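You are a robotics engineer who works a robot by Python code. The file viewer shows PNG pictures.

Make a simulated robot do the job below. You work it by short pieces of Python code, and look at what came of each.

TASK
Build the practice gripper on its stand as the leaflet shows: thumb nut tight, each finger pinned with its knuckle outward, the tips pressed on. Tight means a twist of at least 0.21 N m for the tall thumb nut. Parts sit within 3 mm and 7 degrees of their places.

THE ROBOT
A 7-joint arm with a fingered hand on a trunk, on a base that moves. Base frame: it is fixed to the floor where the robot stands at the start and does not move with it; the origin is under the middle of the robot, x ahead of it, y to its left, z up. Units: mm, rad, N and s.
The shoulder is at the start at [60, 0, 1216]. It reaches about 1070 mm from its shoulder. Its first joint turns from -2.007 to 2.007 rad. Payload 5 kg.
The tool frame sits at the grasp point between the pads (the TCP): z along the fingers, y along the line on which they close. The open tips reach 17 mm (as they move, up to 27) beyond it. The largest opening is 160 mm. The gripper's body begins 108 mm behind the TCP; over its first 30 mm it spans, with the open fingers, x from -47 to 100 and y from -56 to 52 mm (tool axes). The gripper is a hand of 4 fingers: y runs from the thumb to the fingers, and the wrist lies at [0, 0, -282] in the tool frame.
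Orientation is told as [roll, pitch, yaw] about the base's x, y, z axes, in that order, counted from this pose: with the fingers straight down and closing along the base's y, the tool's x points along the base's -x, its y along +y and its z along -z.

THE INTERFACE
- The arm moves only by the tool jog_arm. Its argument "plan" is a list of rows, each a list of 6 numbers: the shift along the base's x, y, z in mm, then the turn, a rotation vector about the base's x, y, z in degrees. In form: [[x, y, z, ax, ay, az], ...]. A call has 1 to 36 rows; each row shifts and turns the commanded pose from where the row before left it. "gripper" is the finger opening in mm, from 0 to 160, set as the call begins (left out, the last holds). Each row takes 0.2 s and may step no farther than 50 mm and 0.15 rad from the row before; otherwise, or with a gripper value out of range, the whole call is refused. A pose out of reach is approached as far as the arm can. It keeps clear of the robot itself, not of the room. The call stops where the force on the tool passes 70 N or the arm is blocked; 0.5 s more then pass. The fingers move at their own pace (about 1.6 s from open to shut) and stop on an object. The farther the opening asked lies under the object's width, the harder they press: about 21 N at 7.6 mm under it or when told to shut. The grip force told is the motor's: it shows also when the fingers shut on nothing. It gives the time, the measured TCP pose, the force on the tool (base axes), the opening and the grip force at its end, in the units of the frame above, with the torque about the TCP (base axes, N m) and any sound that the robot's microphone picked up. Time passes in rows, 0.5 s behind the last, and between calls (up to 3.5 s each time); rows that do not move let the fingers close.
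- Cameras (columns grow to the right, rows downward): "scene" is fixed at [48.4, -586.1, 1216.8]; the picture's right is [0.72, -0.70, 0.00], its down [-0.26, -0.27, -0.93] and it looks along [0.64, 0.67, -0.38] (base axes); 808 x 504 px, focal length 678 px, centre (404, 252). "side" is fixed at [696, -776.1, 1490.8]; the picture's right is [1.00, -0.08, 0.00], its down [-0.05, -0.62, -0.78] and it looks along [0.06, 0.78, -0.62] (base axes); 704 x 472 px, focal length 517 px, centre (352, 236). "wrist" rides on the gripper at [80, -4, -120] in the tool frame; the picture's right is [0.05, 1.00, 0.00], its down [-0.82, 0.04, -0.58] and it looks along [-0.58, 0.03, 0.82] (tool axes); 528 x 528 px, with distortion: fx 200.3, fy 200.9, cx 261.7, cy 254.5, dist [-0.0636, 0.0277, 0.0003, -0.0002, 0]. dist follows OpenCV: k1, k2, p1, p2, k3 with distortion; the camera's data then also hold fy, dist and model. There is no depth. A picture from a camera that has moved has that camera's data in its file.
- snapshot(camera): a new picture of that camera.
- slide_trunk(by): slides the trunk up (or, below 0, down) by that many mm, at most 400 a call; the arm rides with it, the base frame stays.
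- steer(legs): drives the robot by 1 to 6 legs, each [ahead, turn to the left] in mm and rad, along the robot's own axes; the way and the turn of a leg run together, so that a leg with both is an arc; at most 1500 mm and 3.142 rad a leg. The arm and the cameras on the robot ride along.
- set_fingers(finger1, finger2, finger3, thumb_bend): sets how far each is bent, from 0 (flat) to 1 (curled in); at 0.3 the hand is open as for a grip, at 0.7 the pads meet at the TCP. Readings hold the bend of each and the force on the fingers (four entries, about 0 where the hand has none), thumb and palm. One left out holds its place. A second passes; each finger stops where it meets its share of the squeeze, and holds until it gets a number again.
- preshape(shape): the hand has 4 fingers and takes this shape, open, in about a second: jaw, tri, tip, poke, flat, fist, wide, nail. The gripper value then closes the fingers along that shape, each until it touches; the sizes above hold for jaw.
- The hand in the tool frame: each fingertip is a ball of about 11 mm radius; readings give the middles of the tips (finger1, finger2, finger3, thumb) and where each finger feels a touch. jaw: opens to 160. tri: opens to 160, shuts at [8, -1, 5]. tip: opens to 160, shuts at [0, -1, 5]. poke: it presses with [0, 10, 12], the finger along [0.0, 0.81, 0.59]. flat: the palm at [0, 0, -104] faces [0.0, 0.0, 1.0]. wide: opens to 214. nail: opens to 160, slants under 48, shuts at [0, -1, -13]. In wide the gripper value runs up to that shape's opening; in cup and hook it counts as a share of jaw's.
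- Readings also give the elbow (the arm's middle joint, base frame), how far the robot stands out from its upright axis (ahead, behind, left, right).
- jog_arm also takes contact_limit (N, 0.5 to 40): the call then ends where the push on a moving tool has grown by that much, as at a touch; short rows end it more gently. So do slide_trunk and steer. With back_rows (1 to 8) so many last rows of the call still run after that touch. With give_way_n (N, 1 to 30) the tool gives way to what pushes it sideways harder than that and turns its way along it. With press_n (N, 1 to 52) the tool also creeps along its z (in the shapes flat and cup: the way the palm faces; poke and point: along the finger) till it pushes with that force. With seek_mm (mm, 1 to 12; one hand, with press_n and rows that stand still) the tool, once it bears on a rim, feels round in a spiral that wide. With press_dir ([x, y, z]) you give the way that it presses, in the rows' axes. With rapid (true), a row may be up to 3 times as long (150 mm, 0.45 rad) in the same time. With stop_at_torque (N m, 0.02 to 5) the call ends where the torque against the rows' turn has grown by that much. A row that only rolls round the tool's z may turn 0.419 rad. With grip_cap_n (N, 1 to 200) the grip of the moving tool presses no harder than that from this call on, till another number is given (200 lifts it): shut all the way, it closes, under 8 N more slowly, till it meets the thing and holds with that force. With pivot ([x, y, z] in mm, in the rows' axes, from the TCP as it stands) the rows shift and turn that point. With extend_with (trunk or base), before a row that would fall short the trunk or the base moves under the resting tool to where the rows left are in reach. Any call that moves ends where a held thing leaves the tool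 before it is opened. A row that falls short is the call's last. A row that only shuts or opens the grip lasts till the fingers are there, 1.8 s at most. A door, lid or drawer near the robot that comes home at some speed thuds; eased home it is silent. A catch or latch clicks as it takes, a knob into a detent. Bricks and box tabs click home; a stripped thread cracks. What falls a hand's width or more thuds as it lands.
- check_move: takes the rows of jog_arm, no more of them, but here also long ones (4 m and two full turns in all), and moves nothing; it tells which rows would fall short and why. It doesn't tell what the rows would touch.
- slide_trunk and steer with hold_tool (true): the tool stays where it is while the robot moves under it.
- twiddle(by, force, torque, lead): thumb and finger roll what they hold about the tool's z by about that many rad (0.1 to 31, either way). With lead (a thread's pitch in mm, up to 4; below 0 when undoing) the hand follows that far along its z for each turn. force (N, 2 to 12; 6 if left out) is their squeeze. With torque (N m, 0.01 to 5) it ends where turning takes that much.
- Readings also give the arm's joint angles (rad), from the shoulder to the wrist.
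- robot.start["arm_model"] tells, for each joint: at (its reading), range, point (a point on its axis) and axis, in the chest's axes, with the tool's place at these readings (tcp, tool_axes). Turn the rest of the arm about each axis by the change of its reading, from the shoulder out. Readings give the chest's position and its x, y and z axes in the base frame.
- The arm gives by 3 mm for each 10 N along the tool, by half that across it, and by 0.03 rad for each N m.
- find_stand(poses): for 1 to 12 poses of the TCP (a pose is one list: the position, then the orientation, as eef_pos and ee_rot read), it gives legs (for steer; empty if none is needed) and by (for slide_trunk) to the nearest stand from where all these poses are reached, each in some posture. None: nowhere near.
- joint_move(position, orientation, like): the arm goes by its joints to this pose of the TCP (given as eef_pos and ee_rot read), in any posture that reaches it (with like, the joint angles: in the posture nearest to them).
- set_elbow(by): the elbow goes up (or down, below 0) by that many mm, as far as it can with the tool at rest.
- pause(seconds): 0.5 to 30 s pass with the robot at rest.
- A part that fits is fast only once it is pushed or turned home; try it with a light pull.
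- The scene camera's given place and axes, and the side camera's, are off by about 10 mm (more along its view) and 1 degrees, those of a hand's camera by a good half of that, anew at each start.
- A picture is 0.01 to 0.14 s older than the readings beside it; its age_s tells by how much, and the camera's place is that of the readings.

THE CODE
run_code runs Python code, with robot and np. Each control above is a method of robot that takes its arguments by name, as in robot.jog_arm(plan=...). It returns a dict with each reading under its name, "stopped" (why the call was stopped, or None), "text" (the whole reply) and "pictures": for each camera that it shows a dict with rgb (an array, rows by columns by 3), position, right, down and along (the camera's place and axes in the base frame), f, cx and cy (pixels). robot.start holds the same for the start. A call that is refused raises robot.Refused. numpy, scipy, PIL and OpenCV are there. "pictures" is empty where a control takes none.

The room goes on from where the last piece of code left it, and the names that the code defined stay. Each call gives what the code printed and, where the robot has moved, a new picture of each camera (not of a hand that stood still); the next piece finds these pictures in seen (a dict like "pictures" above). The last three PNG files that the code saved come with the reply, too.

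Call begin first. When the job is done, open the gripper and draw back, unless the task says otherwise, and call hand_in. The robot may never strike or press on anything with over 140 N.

Request:
begin()

```text
The code runs in /workdir/runs/start0.
clock: 0.0
eef_pos: [388.1, -339.0, 1162.9]
ee_rot: [0.0, -0.001, 0.002]
force: [-0.4, 0.1, -0.3]
moment: [0.03, 0.0, -0.01]
width: 160.1
finger_force: 0.1
shape: jaw
bend: [0.3, 0.3, 0.3, 0.3]
finger forces: [0.0, 0.0, 0.0, 0.0, 0.1, 0.0]
fingertips: [[30.3, 90.8, 7.1], [-0.1, 90.0, 7.2], [-29.5, 90.1, 7.0], [-0.1, -92.0, 4.3]]
joint angles: [1.496, 0.229, 0.789, 1.881, -0.546, 1.302, -2.573]
elbow: [96.6, -114.1, 1591.1]
trunk travel left (down, up): [-825.0, 165.0]
robot x, y, heading: [-1.2, 2.2, -0.003]
stands out: [455.0, 302.0, 345.0, 446.0]
chest position: [-0.8, 0.2, 1216.2]
chest axes: [[1.0, 0.0, 0.0], [0.0, 1.0, 0.0], [0.0, 0.0, 1.0]]
at 0 s; pictures: scene, wrist, side
```

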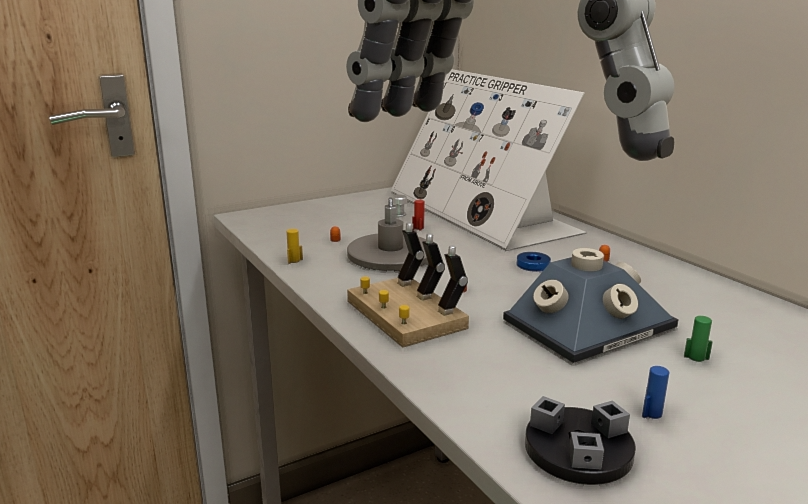

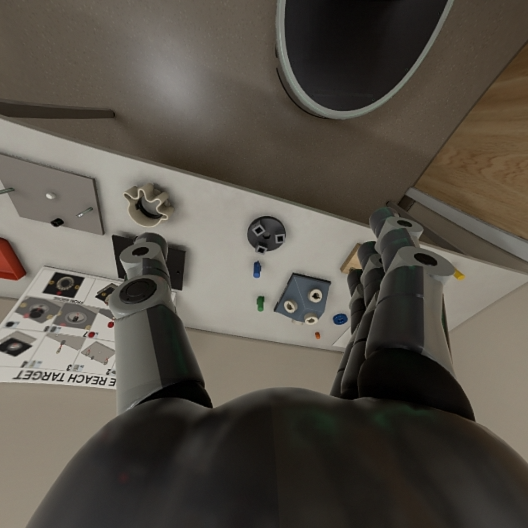

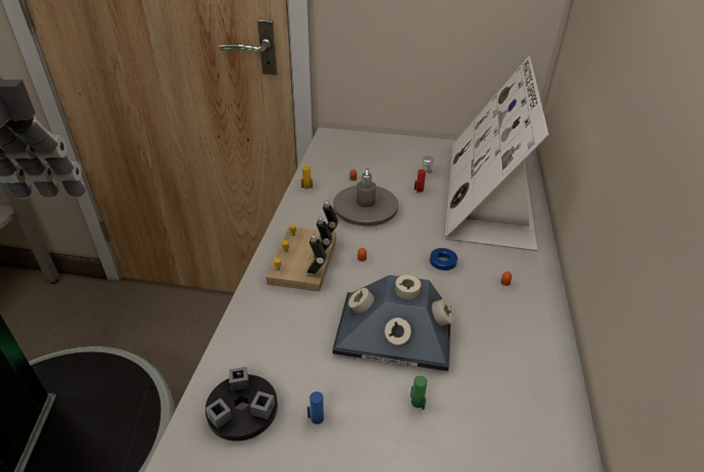

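```python
import numpy as np, cv2
from PIL import Image
print(robot.start.keys())
for k,v in robot.start.items():
    if k not in('pictures','text'): print(k,v)
for c,p in robot.start['pictures'].items():
    print(c,{k:(v if k!='rgb' else v.shape) for k,v in p.items()})
def crop(p,x0,y0,x1,y1,s,name):
    im=Image.fromarray(np.asarray(p['rgb'] if isinstance(p,dict) else p).astype(np.uint8)).crop((x0,y0,x1,y1))
    im=im.resize((int(im.width*s),int(im.height*s)),Image.LANCZOS); im.save(name)
P=robot.start['pictures']
crop(P['scene'],380,60,600,260,5,'a.png')
crop(P['scene'],270,180,540,360,5,'b.png')
crop(P['side'],250,140,550,320,4.5,'c.png')
```

```text
dict_keys(['stopped', 'text', 'clock', 'eef_pos', 'ee_rot', 'force', 'moment', 'width', 'finger_force', 'shape', 'bend', 'finger forces', 'fingertips', 'joint angles', 'elbow', 'trunk travel left (down, up)', 'robot x, y, heading', 'stands out', 'chest position', 'chest axes', 'pictures', 'arm_model'])
stopped None
clock 0.0
eef_pos [388.1, -339.0, 1162.9]
ee_rot [0.0, -0.001, 0.002]
force [-0.4, 0.1, -0.3]
moment [0.03, 0.0, -0.01]
width 160.1
finger_force 0.1
shape jaw
bend [0.3, 0.3, 0.3, 0.3]
finger forces [0.0, 0.0, 0.0, 0.0, 0.1, 0.0]
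fingertips [[30.3, 90.8, 7.1], [-0.1, 90.0, 7.2], [-29.5, 90.1, 7.0], [-0.1, -92.0, 4.3]]
joint angles [1.496, 0.229, 0.789, 1.881, -0.546, 1.302, -2.573]
elbow [96.6, -114.1, 1591.1]
trunk travel left (down, up) [-825.0, 165.0]
robot x, y, heading [-1.2, 2.2, -0.003]
stands out [455.0, 302.0, 345.0, 446.0]
chest position [-0.8, 0.2, 1216.2]
chest axes [[1.0, 0.0, 0.0], [0.0, 1.0, 0.0], [0.0, 0.0, 1.0]]
arm_model {'at': [1.49627, 0.22864, 0.78889, 1.88059, -0.54559, 1.30219, -2.57262], 'range': [[-1.95477, 1.95477], [-0.31416, 2.70526], [-2.56563, 2.56563], [0.03491, 2.56563], [-2.86234, 2.86234], [-2.86234, 2.86234], [-3.00197, 3.00197]], 'point': [[60.0, 0.1, -99.9], [60.0, 0.1, 0.1], [61.9, -26.2, 113.1], [96.5, -112.3, 370.6], [196.5, -195.5, 348.8], [388.3, -337.8, 228.8], [388.3, -337.9, 158.8]], 'axis': [[0.0, 0.0, -1.0], [0.9972, 0.0744, 0.0], [0.0168, -0.226, 0.974], [0.6512, 0.7417, 0.1608], [0.7174, -0.5326, -0.4491], [0.7297, 0.4659, -0.5005], [-0.0002, -0.0005, -1.0]], 'slides': [False, False, False, False, False, False, False], 'tcp': [388.3, -338.0, -52.9], 'tool_axes': [[-1.0, 0.0006, 0.0002], [0.0006, 1.0, -0.0005], [-0.0002, -0.0005, -1.0]]}
scene {'position': array([  48.4, -586.1, 1216.8]), 'right': array([ 0.7187, -0.6954,  0.    ]), 'down': array([-0.2626, -0.2714, -0.9259]), 'along': array([ 0.6439,  0.6654, -0.3777]), 'f': 678.5, 'cx': 404.0, 'cy': 252.0, 'age_s': 0.074, 'rgb': (504, 808, 3)}
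wrist {'position': array([ 308.5, -342.7, 1284. ]), 'right': array([-0.052 ,  0.9986,  0.    ]), 'down': array([0.8149, 0.0424, 0.5779]), 'along': array([ 0.5771,  0.0301, -0.8161]), 'f': 200.3, 'cx': 261.7, 'cy': 254.5, 'fy': 200.9, 'dist': array([-0.0636,  0.0277,  0.0003, -0.0002,  0.    ]), 'model': 'radial', 'age_s': 0.087, 'rgb': (528, 528, 3)}
side {'position': array([ 696. , -776.1, 1490.8]), 'right': array([ 0.9969, -0.0787,  0.    ]), 'down': array([-0.049 , -0.6211, -0.7822]), 'along': array([ 0.0616,  0.7798, -0.623 ]), 'f': 516.6, 'cx': 352.0, 'cy': 236.0, 'age_s': 0.086, 'rgb': (472, 704, 3)}
at 0 s; pictures: a.png, b.png, c.png
```

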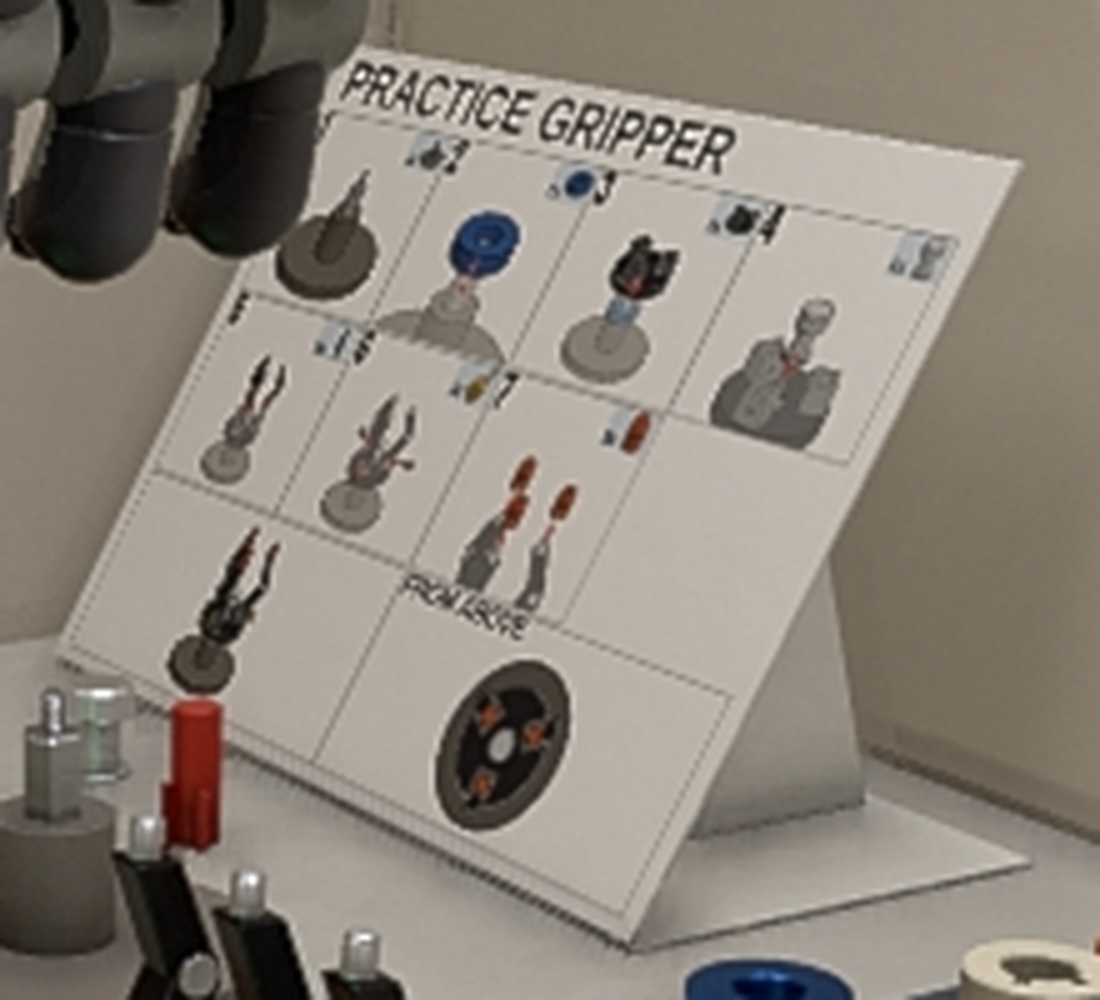

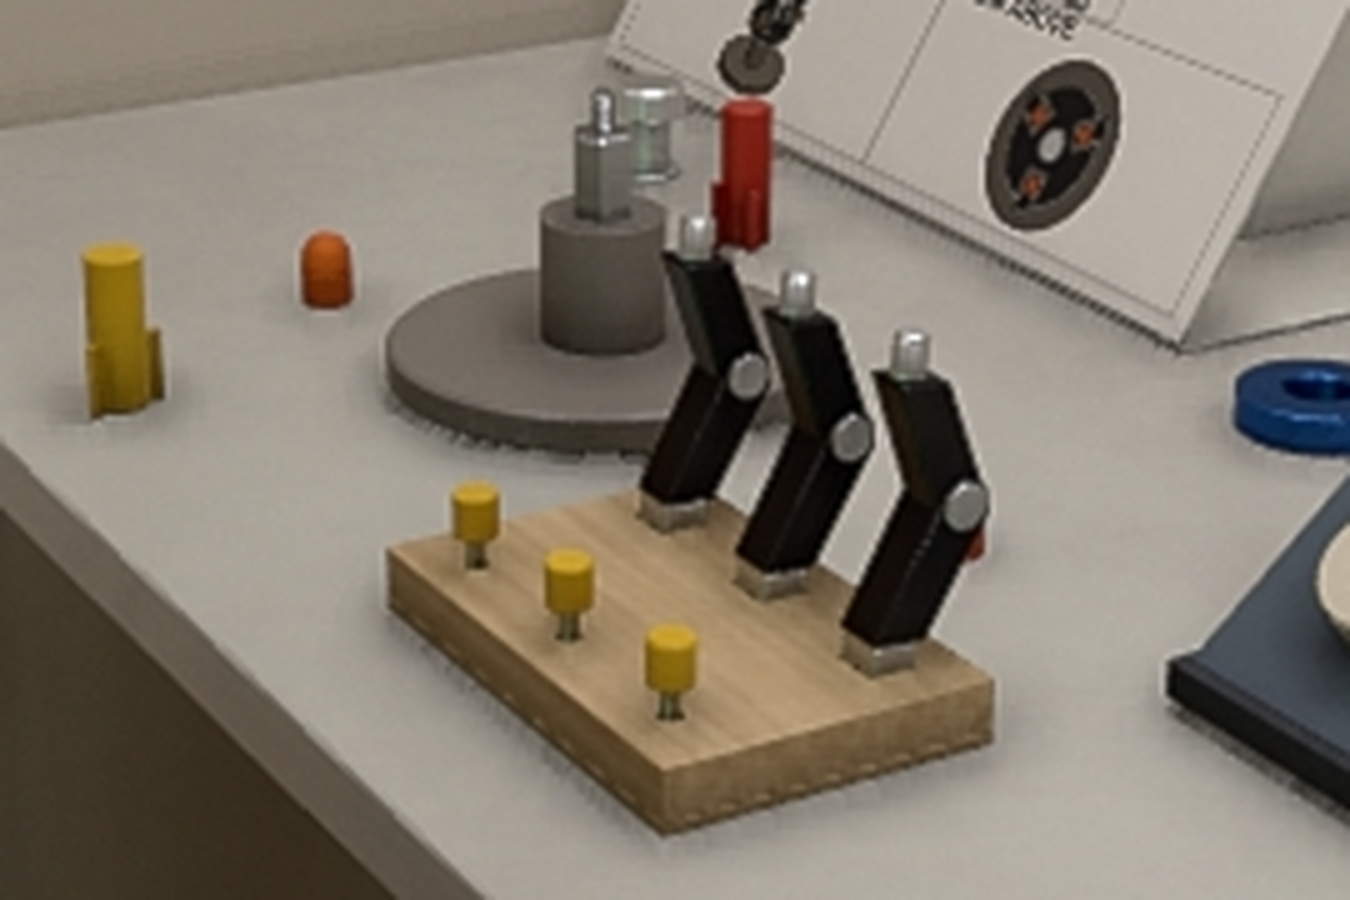

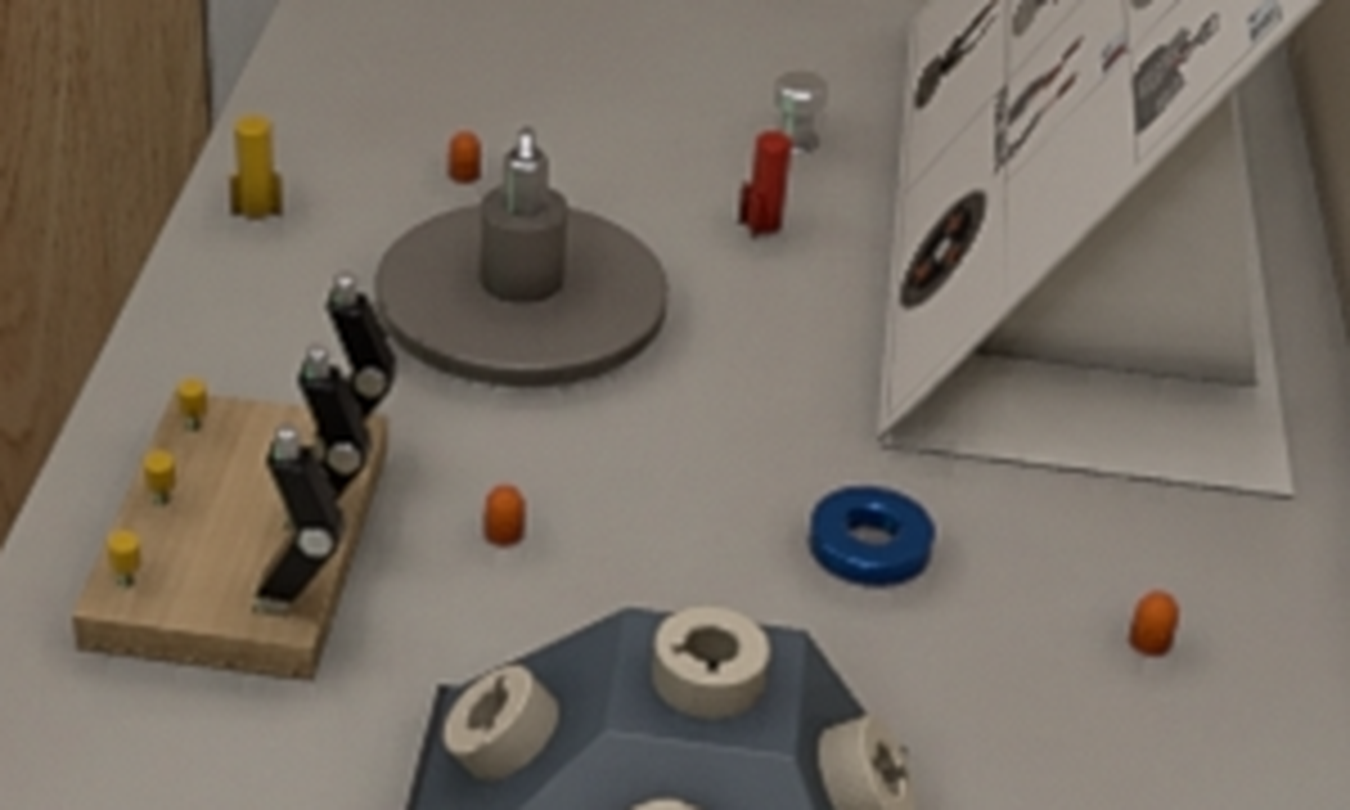

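```python
from scipy.spatial.transform import Rotation as Rot
np.set_printoptions(precision=2,suppress=True,linewidth=150)
R0=np.diag([-1.,1,-1])
def Rof(rpy): return Rot.from_euler('xyz',rpy).as_matrix()@R0
def rpyof(R): return Rot.from_matrix(R@R0.T).as_euler('xyz')
def Kof(p): return np.array([[p['f'],0,p['cx']],[0,p.get('fy',p['f']),p['cy']],[0,0,1.]])
def Cof(p): return np.array([p['right'],p['down'],p['along']]).T
def ray(p,u,v):
    d=np.array(p.get('dist',np.zeros(5)),float)
    n=cv2.undistortPointsIter(np.array([[[u,v]]],float),Kof(p),d,None,None,(3,100,1e-9))[0,0]
    r=Cof(p)@np.array([n[0],n[1],1]); return np.array(p['position'],float),r/np.linalg.norm(r)
def proj(p,X):
    X=np.atleast_2d(np.array(X,float))
    c=(X-p['position'])@Cof(p)
    uv,_=cv2.projectPoints(c.reshape(-1,1,3),np.zeros(3),np.zeros(3),Kof(p),np.array(p.get('dist',np.zeros(5)),float))
    return uv.reshape(-1,2)
def tri(obs):
    A=np.zeros((3,3));b=np.zeros(3);rs=[]
    for p,u,v in obs:
        o,r=ray(p,u,v);M=np.eye(3)-np.outer(r,r);A+=M;b+=M@o;rs.append((o,M))
    X=np.linalg.solve(A,b); return X,np.array([np.linalg.norm(M@(X-o)) for o,M in rs])
def onz(p,u,v,z):
    o,r=ray(p,u,v); return o+r*(z-o[2])/r[2]
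sc,sd=P['scene'],P['side']
pts={'stud':((390.5,198),(367,169)),'yellowkey':((292.5,231),(306.5,168)),'tipA':((335,227),(353,170)),'nut':((400,198),(428,159)),
'f1':((409,224),(327,202)),'f2':((429.5,235),(320.5,218)),'f3':((452.5,247),(313.5,236)),
'p1':((365,278),(293,226)),'p2':((384,291),(285.5,242)),'p3':((404,306.5),(277.5,260)),
'ring':((534,257),(444,255)),'tipC':((604.5,246),(507,273)),'rackcorner':((403,347),(267,284)),'rackc2':((468.5,328),(320,290)),'blue':((658,370),(316.5,396)),'green':((703,320),(420,381)),
'leafcorner':((507,250),(445.5,238)),'leaftop':((584,92),(548,135)),'palmsock':((587,440),(263,400))}
for k,(a,b) in pts.items(): print(k,*tri([(sc,*a),(sd,*b)]))
```

```text
stud [812.5  241.8  864.59] [6.52 6.52]
yellowkey [671.89 339.78 814.39] [7.19 7.19]
tipA [790.98 373.7  782.46] [7.11 7.11]
nut [994.74 408.71 786.22] [6.61 6.61]
f1 [714.6   96.16 878.68] [6.23 6.23]
f2 [699.46  39.29 880.62] [6.24 6.24]
f3 [684.46 -18.34 882.57] [5.81 5.81]
p1 [639.74 112.21 808.77] [6.24 6.24]
p2 [625.04  54.68 812.07] [6.15 6.15]
p3 [610.38  -0.96 812.77] [5.77 5.77]
ring [956.79  35.33 772.26] [5.06 5.06]
tipC [1069.56  -34.19  779.17] [2.76 2.76]
rackcorner [586.43 -23.58 770.34] [6.01 6.01]
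rackc2 [691.09 -46.06 767.61] [5.99 5.99]
blue [ 679.06 -323.87  826.45] [2.44 2.44]
green [ 838.38 -304.25  819.93] [1.64 1.64]
leafcorner [978.21 109.26 757.86] [5.18 5.18]
leaftop [1138.46   78.73 1025.78] [3.48 3.48]
palmsock [ 592.49 -293.11  770.47] [8.16 8.16]
at 0 s; pictures: none, as the robot has not moved
```

```python
w=P['wrist']
z=755
for n,p,uv in [('sc corner',sc,(215,213)),('sc edge',sc,(400,383)),('sc edge',sc,(520,503)),('sd corner',sd,(318,127)),('sd edge',sd,(142,470)),('sd back',sd,(540,150)),('sd back',sd,(603,470)),
  ('w edge',w,(0,117)),('w edge',w,(264,190)),('w edge',w,(527,262)),('palm',sd,(242,408)),('palm',sc,(580,447)),('palm',w,(266,235)),('stand',sc,(390,253)),('stand',sd,(366,207)),('tipB',sd,(362,259))]:
    print(n,onz(p,*uv,z))
print(tri([(sc,215,213),(sd,318,127)]))
for uv in [(172,410),(150,360),(100,349),(30,362)]: print('base',onz(sd,*uv,250),onz(sd,*uv,150))
for uv in [(340,116),(280,60),(440,40),(300,100)]: print('base w',onz(w,*uv,250),onz(w,*uv,150))
crop(sd,0,250,350,472,3.5,'a.png')
crop(sc,490,360,690,500,6,'b.png')
crop(sd,190,350,300,450,9,'c.png')
```

```text
sc corner [701.36 658.79 755.  ]
sc edge [537.17 -73.98 755.  ]
sc edge [ 477.76 -300.06  755.  ]
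sd corner [706.17 695.68 755.  ]
sd edge [ 420.57 -376.73  755.  ]
sd back [1341.86  499.88  755.  ]
sd back [1090.34 -429.6   755.  ]
w edge [ 345.06 -913.79  755.  ]
w edge [ 473.66 -327.95  755.  ]
w edge [666.28 580.85 755.  ]
palm [ 556.92 -284.89  755.  ]
palm [ 589.86 -294.15  755.  ]
palm [ 609.82 -313.93  755.  ]
stand [814.3  241.52 755.  ]
stand [812.09 256.32 755.  ]
tipB [784.05  63.5  755.  ]
(array([707.7 , 677.32, 755.94]), array([7.55, 7.55]))
base [272.92  60.97 250.  ] [238.83 128.43 150.  ]
base [175.7  236.26 250.  ] [133.77 317.85 150.  ]
base [ 15.66 290.06 250.  ] [-39.17 375.99 150.  ]
base [-175.73  256.7   250.  ] [-245.99  339.94  150.  ]
base w [288.57  -3.31 250.  ] [286.64  29.51 150.  ]
base w [ 125.62 -281.72  250.  ] [ 107.94 -275.82  150.  ]
base w [ 53.72 293.71 250.  ] [ 29.08 355.26 150.  ]
base w [ 243.71 -185.67  250.  ] [ 237.44 -170.49  150.  ]
at 0 s; pictures: a.png, b.png, c.png
```

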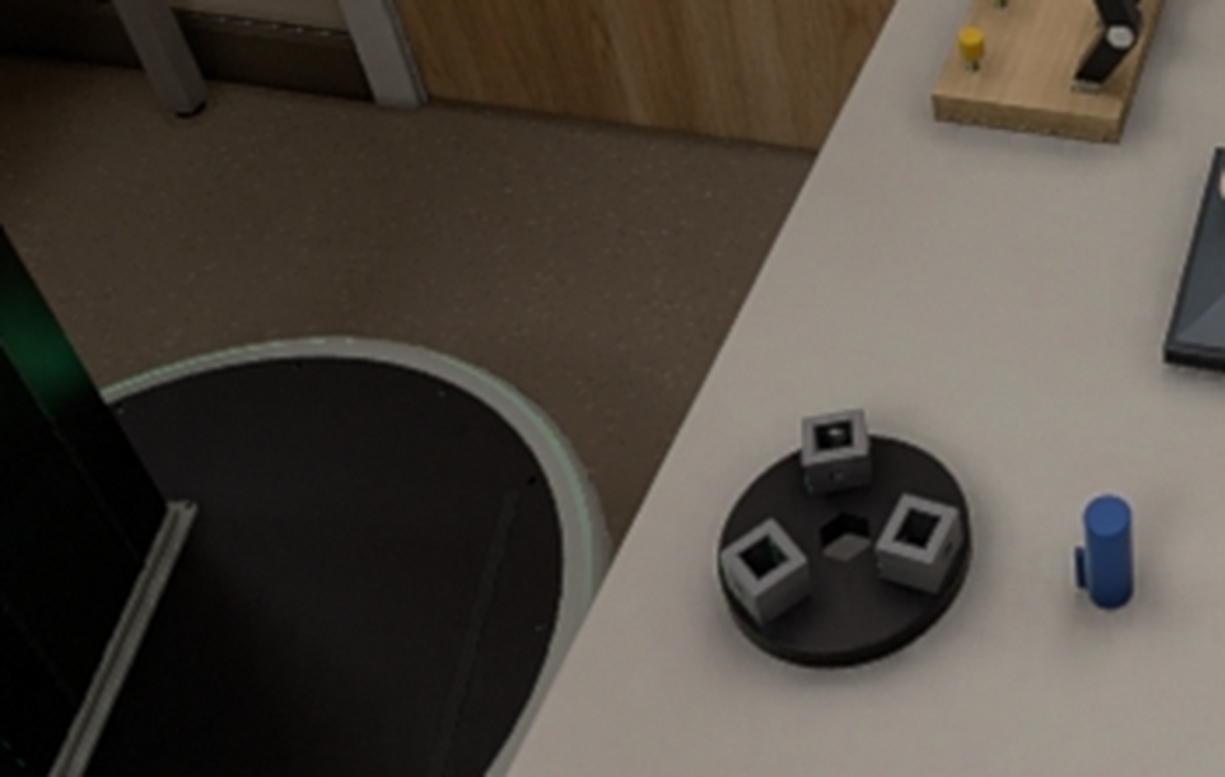

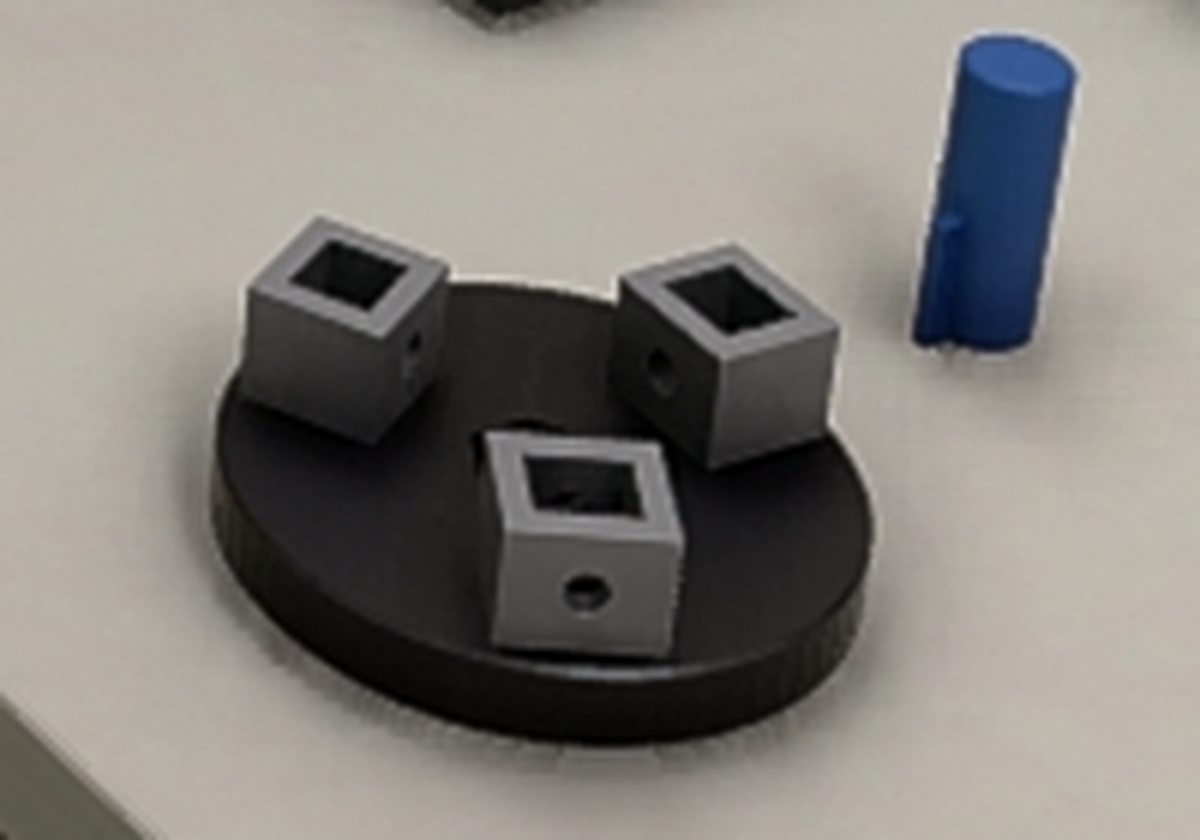

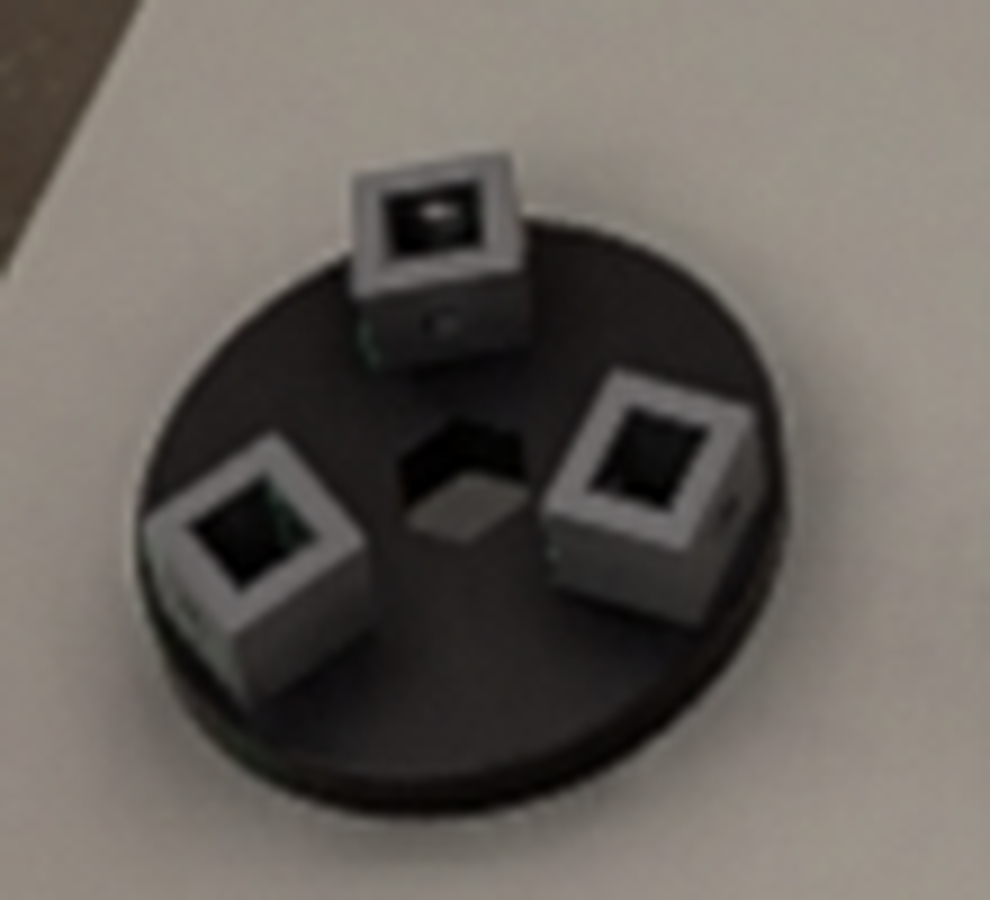

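```python
def show(r):
    keys=['stopped','clock','eef_pos','ee_rot','force','moment','width','finger_force']
    print(' | '.join(f"{k}={r.get(k)}" for k in keys))
r=robot.steer(legs=[[0,0.38],[325,0],[0,-0.42]])
print(r['text'])
```

```text
clock: 4.6
eef_pos: [667.4, -241.0, 1161.9]
ee_rot: [0.0, -0.001, -0.057]
force: [0.5, -0.6, 0.2]
moment: [-0.01, 0.03, 0.01]
width: 160.1
finger_force: 0.0
shape: jaw
bend: [0.3, 0.3, 0.3, 0.3]
finger forces: [0.0, 0.0, 0.0, 0.1, 0.0, 0.1]
fingertips: [[29.6, 90.3, 6.7], [0.2, 90.1, 5.3], [-30.4, 90.0, 6.0], [-0.1, -92.0, 4.3]]
joint angles: [1.496, 0.229, 0.787, 1.88, -0.545, 1.302, -2.573]
elbow: [388.9, -1.8, 1586.6]
trunk travel left (down, up): [-825.0, 165.0]
robot x, y, heading: [294.3, 117.7, -0.054]
stands out: [455.0, 302.0, 345.0, 446.0]
chest position: [297.3, 117.1, 1216.7]
chest axes: [[0.9985, -0.0542, -0.0001], [0.0542, 0.9985, 0.0], [0.0001, 0.0, 1.0]]
at 5 s; pictures: scene, wrist, side
```

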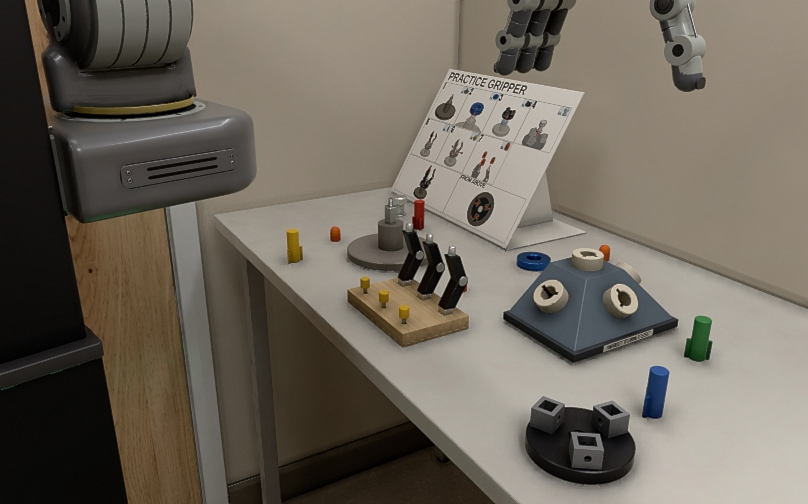

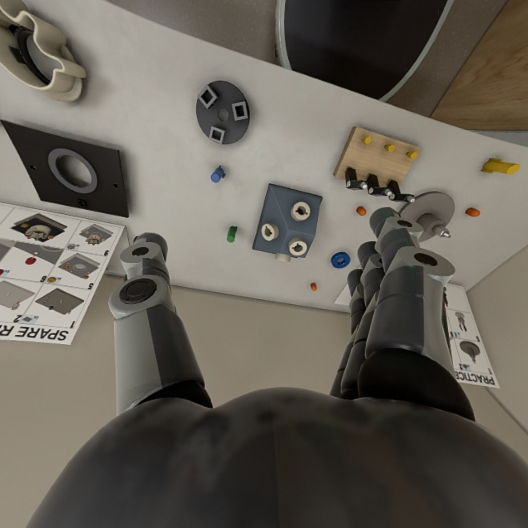

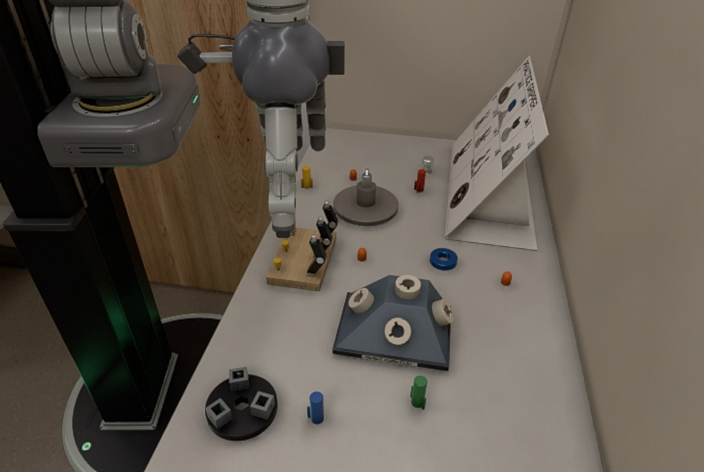

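```python
S={'r':r}
def upd(r): S['r']=r; return r
def cur():
    r=S['r']; return np.array(r['eef_pos'],float),Rof(r['ee_rot'])
def rows_to(p,R,step=35,astep=0.11,p0=None,Ra=None):
    if p0 is None: p0,Ra=cur()
    if R is None: R=Ra
    d=np.array(p,float)-p0; rv=Rot.from_matrix(R@Ra.T).as_rotvec()
    n=int(max(1,np.ceil(np.linalg.norm(d)/step),np.ceil(np.linalg.norm(rv)/astep)))
    return [list(map(float,np.r_[d/n,np.degrees(rv)/n]))]*n
def jog(rows,quiet=False,**k):
    r=upd(robot.jog_arm(plan=[list(map(float,x)) for x in rows],**k))
    if not quiet: show(r)
    extra=[l for l in r['text'].split('\n') if l.split(':')[0] not in KNOWN and not l.startswith('at ')]
    if extra: print('   >>',extra)
    return r
KNOWN=set(robot.start.keys())
def goto(p,R=None,step=35,astep=0.11,quiet=False,**k):
    rows=rows_to(p,R,step,astep)
    while rows:
        r=jog(rows[:36],quiet=quiet,**k); rows=rows[36:]
        if r['stopped']: print('STOPPED',r['stopped']); break
    return r
def Rt(yaw=0,pitch=0,roll=0):
    # degrees; pitch>0 points the fingers forward (away from the camera side)
    return Rot.from_euler('z',yaw,degrees=True).as_matrix()@Rot.from_euler('y',-pitch,degrees=True).as_matrix()@Rot.from_euler('x',roll,degrees=True).as_matrix()@R0
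SHOTS=[]
def shot(c='wrist'):
    r=robot.snapshot(camera=c); p=r['pictures'][c]
    p=dict(p); p['tcp'],p['R']=cur(); p['cam']=c; SHOTS.append(p); return p
print(robot.check_move(plan=rows_to([900,250,1010],Rt(-13,15)))['text'])
goto([800,240,1150],Rt(-13,15))
print(S['r']['joint angles'],S['r']['elbow'])
goto([940,275,1010],Rt(-13,15))
print(S['r']['joint angles'],S['r']['elbow'])
p=shot(); print(robot.snapshot(camera='wrist').keys())
crop(p,0,0,528,528,2.5,'a.png')
```

```text
every row is in reach
fingertips at the last pose, as now bent (base frame): [[893.0, 344.0, 998.0], [921.0, 337.0, 1006.0], [949.0, 331.0, 1013.0], [880.0, 160.0, 1007.0]]
stopped=None | clock=8.2 | eef_pos=[799.3, 241.5, 1152.3] | ee_rot=[0.0, -0.264, -0.222] | force=[0.5, 0.0, -0.1] | moment=[-0.01, -0.01, 0.0] | width=160.1 | finger_force=0.1
   >> ["joints allow a turn about the tool's z of: [4.014, -2.269]"]
[0.935, 0.07, 1.393, 2.128, -0.557, 0.939, -1.009] [406.5, 108.3, 1599.6]
stopped=None | clock=10.2 | eef_pos=[940.8, 275.5, 1005.3] | ee_rot=[-0.002, -0.257, -0.229] | force=[0.2, 0.0, -0.4] | moment=[0.01, 0.02, -0.01] | width=160.1 | finger_force=0.0
   >> ["joints allow a turn about the tool's z of: [5.411, -2.443]"]
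[0.255, 0.728, 0.852, 1.803, -1.243, 0.97, -0.555] [631.9, 57.0, 1490.3]
dict_keys(['stopped', 'text', 'taken', 'pictures'])
at 10 s; pictures: scene, wrist, side, a.png
```

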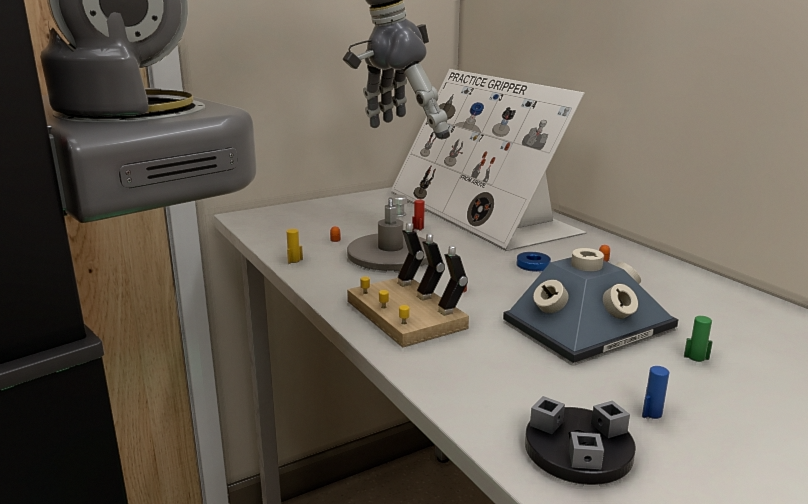

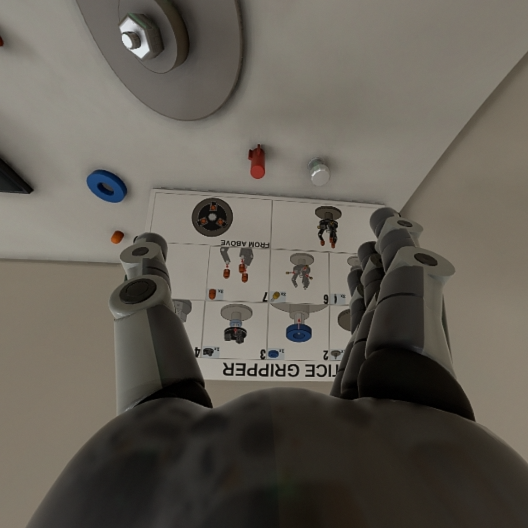

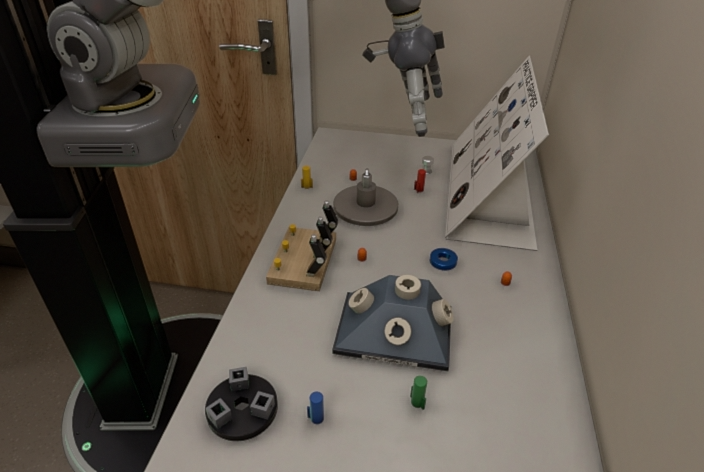

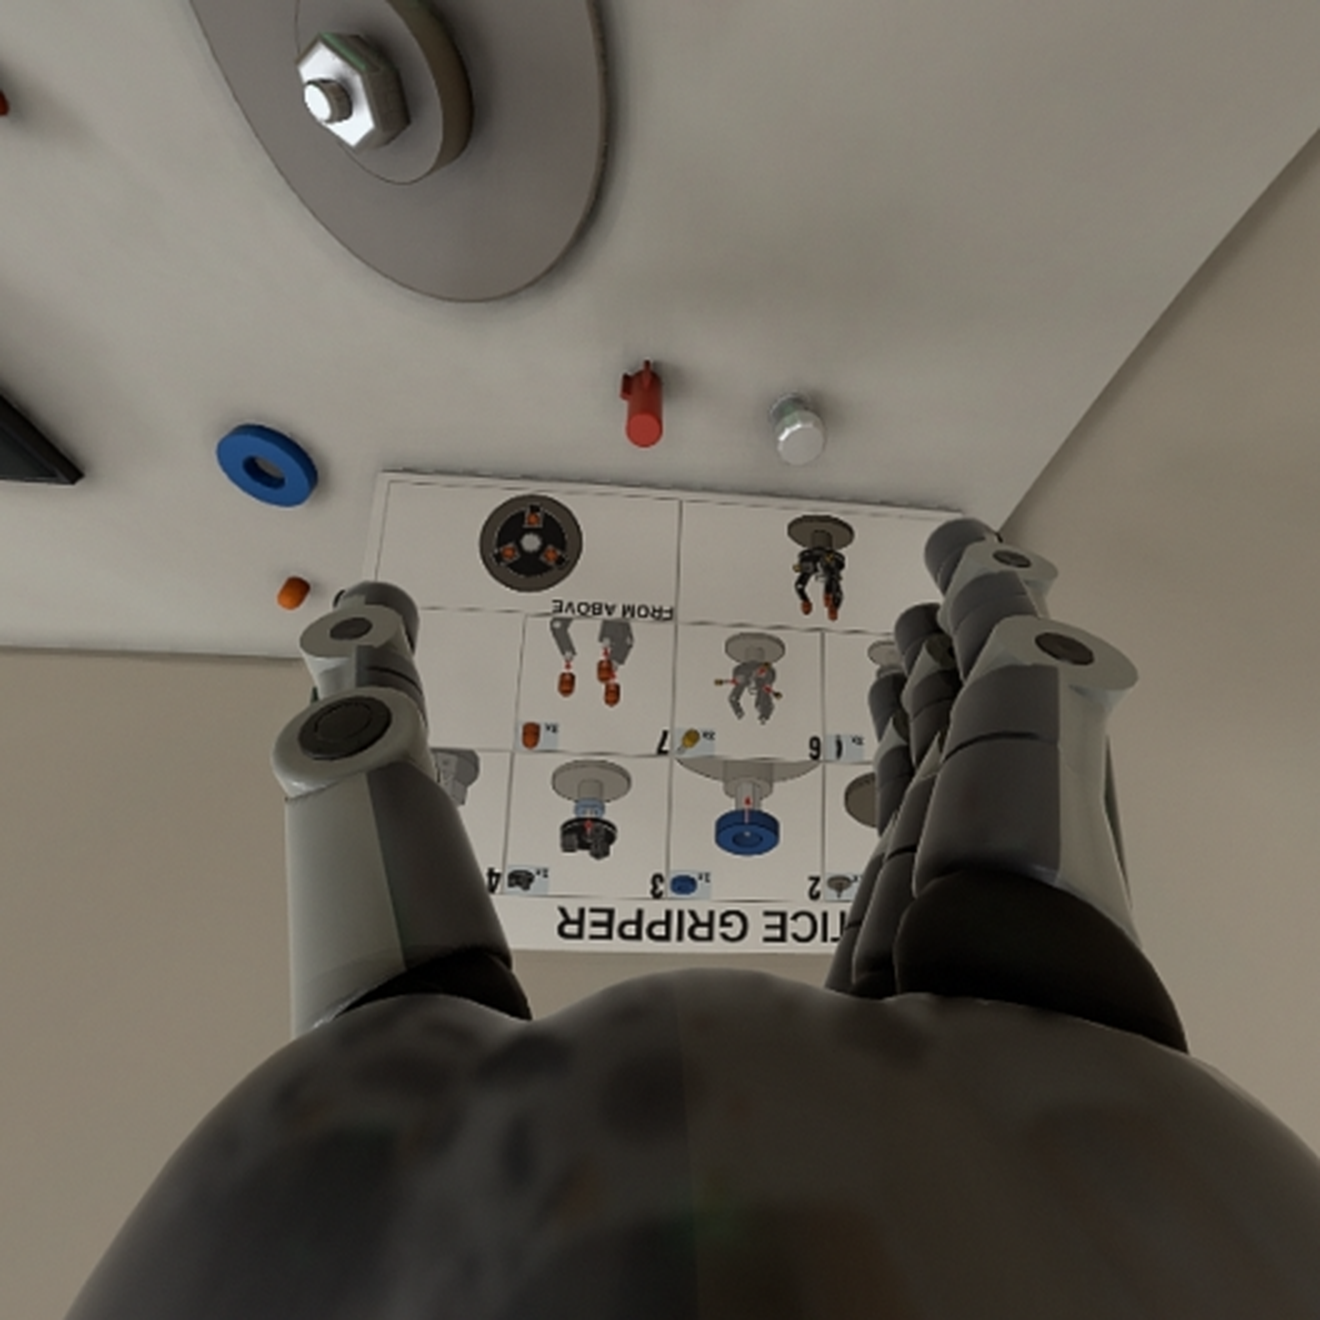

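```python
for i in range(3):
    r=upd(robot.pause(seconds=0.5)); show(r)
print(onz(p,153,189,755),onz(p,385,205,755))
print(tri([(p,153,189),(sc,507,250),(sd,445.5,238)]))
print(tri([(p,129,40),(sc,390.5,199),(sd,367,170)]))
print(robot.check_move(plan=rows_to([1075,250,985],Rt(-13,45)))['text'])
```

```text
stopped=None | clock=10.7 | eef_pos=[940.7, 275.4, 1005.6] | ee_rot=[-0.002, -0.257, -0.229] | force=[0.1, 0.0, -0.1] | moment=[-0.02, -0.01, 0.04] | width=160.1 | finger_force=0.0
stopped=None | clock=11.2 | eef_pos=[940.4, 275.7, 1005.0] | ee_rot=[-0.002, -0.257, -0.229] | force=[0.6, -1.0, -0.2] | moment=[-0.03, 0.0, 0.0] | width=160.1 | finger_force=0.1
stopped=None | clock=11.7 | eef_pos=[940.2, 275.5, 1005.5] | ee_rot=[-0.002, -0.257, -0.229] | force=[-0.2, 0.3, 0.4] | moment=[-0.04, 0.01, 0.0] | width=160.1 | finger_force=0.1
[1005.7    38.88  755.  ] [1123.69  500.19  755.  ]
(array([969.22,  80.71, 783.29]), array([23.42, 23.75,  3.72]))
(array([807.91, 206.37, 880.67]), array([21.8 , 22.4 ,  8.88]))
every row is in reach
fingertips at the last pose, as now bent (base frame): [[1078.0, 340.0, 963.0], [1099.0, 335.0, 984.0], [1120.0, 330.0, 1005.0], [1057.0, 158.0, 985.0]]
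at 12 s; pictures: scene, wrist, side
```

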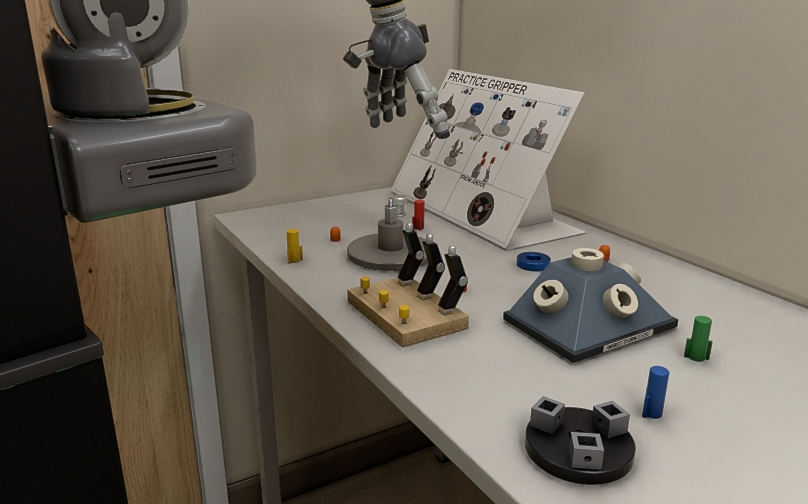

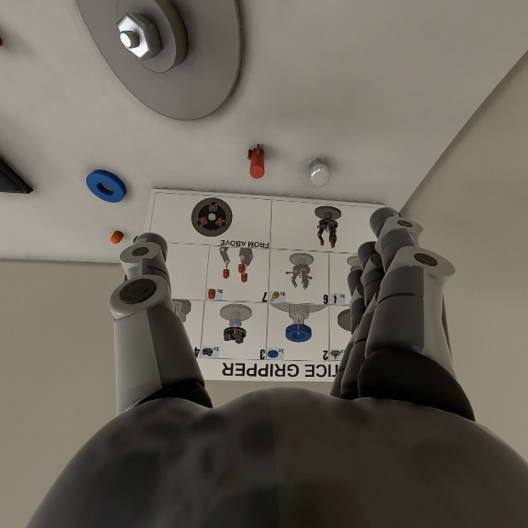

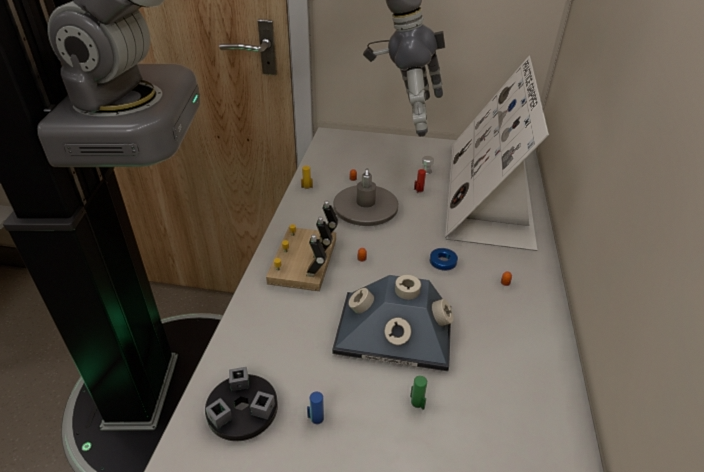

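```python
def tips_world(r=None):
    r=r or S['r']; return np.array(r['eef_pos'])+np.array(r['fingertips'])@Rof(r['ee_rot']).T
T=tips_world(); print(T)
for c in ['scene','side','wrist']: print(c,proj(seen[c],T), seen[c]['position'])
def mark(p,pts,box,s,name,col=(255,0,0)):
    x0,y0,x1,y1=box
    im=np.array(Image.fromarray(np.asarray(p['rgb'])).crop(box).resize((int((x1-x0)*s),int((y1-y0)*s)),Image.BICUBIC))
    for u,v in pts:
        cv2.drawMarker(im,(int((u+.5-x0)*s),int((v+.5-y0)*s)),col,cv2.MARKER_CROSS,10,1)
    Image.fromarray(im).save(name)
mark(seen['scene'],proj(seen['scene'],T),(330,0,480,150),6,'a.png')
mark(seen['side'],proj(seen['side'],T),(340,0,490,150),6,'b.png')
mark(seen['wrist'],proj(seen['wrist'],T),(100,180,460,330),3,'c.png')
print(seen['wrist']['position'],S['r']['robot x, y, heading'],S['r']['chest position'])
print(tri([(P['wrist'],340.5,319),(w2:=seen['wrist'],106,186)]))
```

```text
[[ 934.52  369.53  991.32]
 [ 961.82  362.97 1000.15]
 [ 990.79  356.11 1007.25]
 [ 920.43  185.63 1001.54]]
scene [[389.45 103.19]
 [402.17  97.25]
 [415.41  92.22]
 [456.85 111.68]] [  48.4 -586.1 1216.8]
side [[414.55  95.1 ]
 [426.85  92.28]
 [439.99  90.16]
 [423.57 126.92]] [ 696.  -776.1 1490.8]
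wrist [[394.07 212.37]
 [378.74 248.85]
 [364.56 278.08]
 [137.39 239.61]] [ 834.8  296.3 1101.7]
[ 834.8  296.3 1101.7] [294.3, 117.7, -0.052] [297.3, 117.1, 1217.2]
(array([956.7 ,   0.71, 798.24]), array([8.08, 8.08]))
at 12 s; pictures: a.png, b.png, c.png
```

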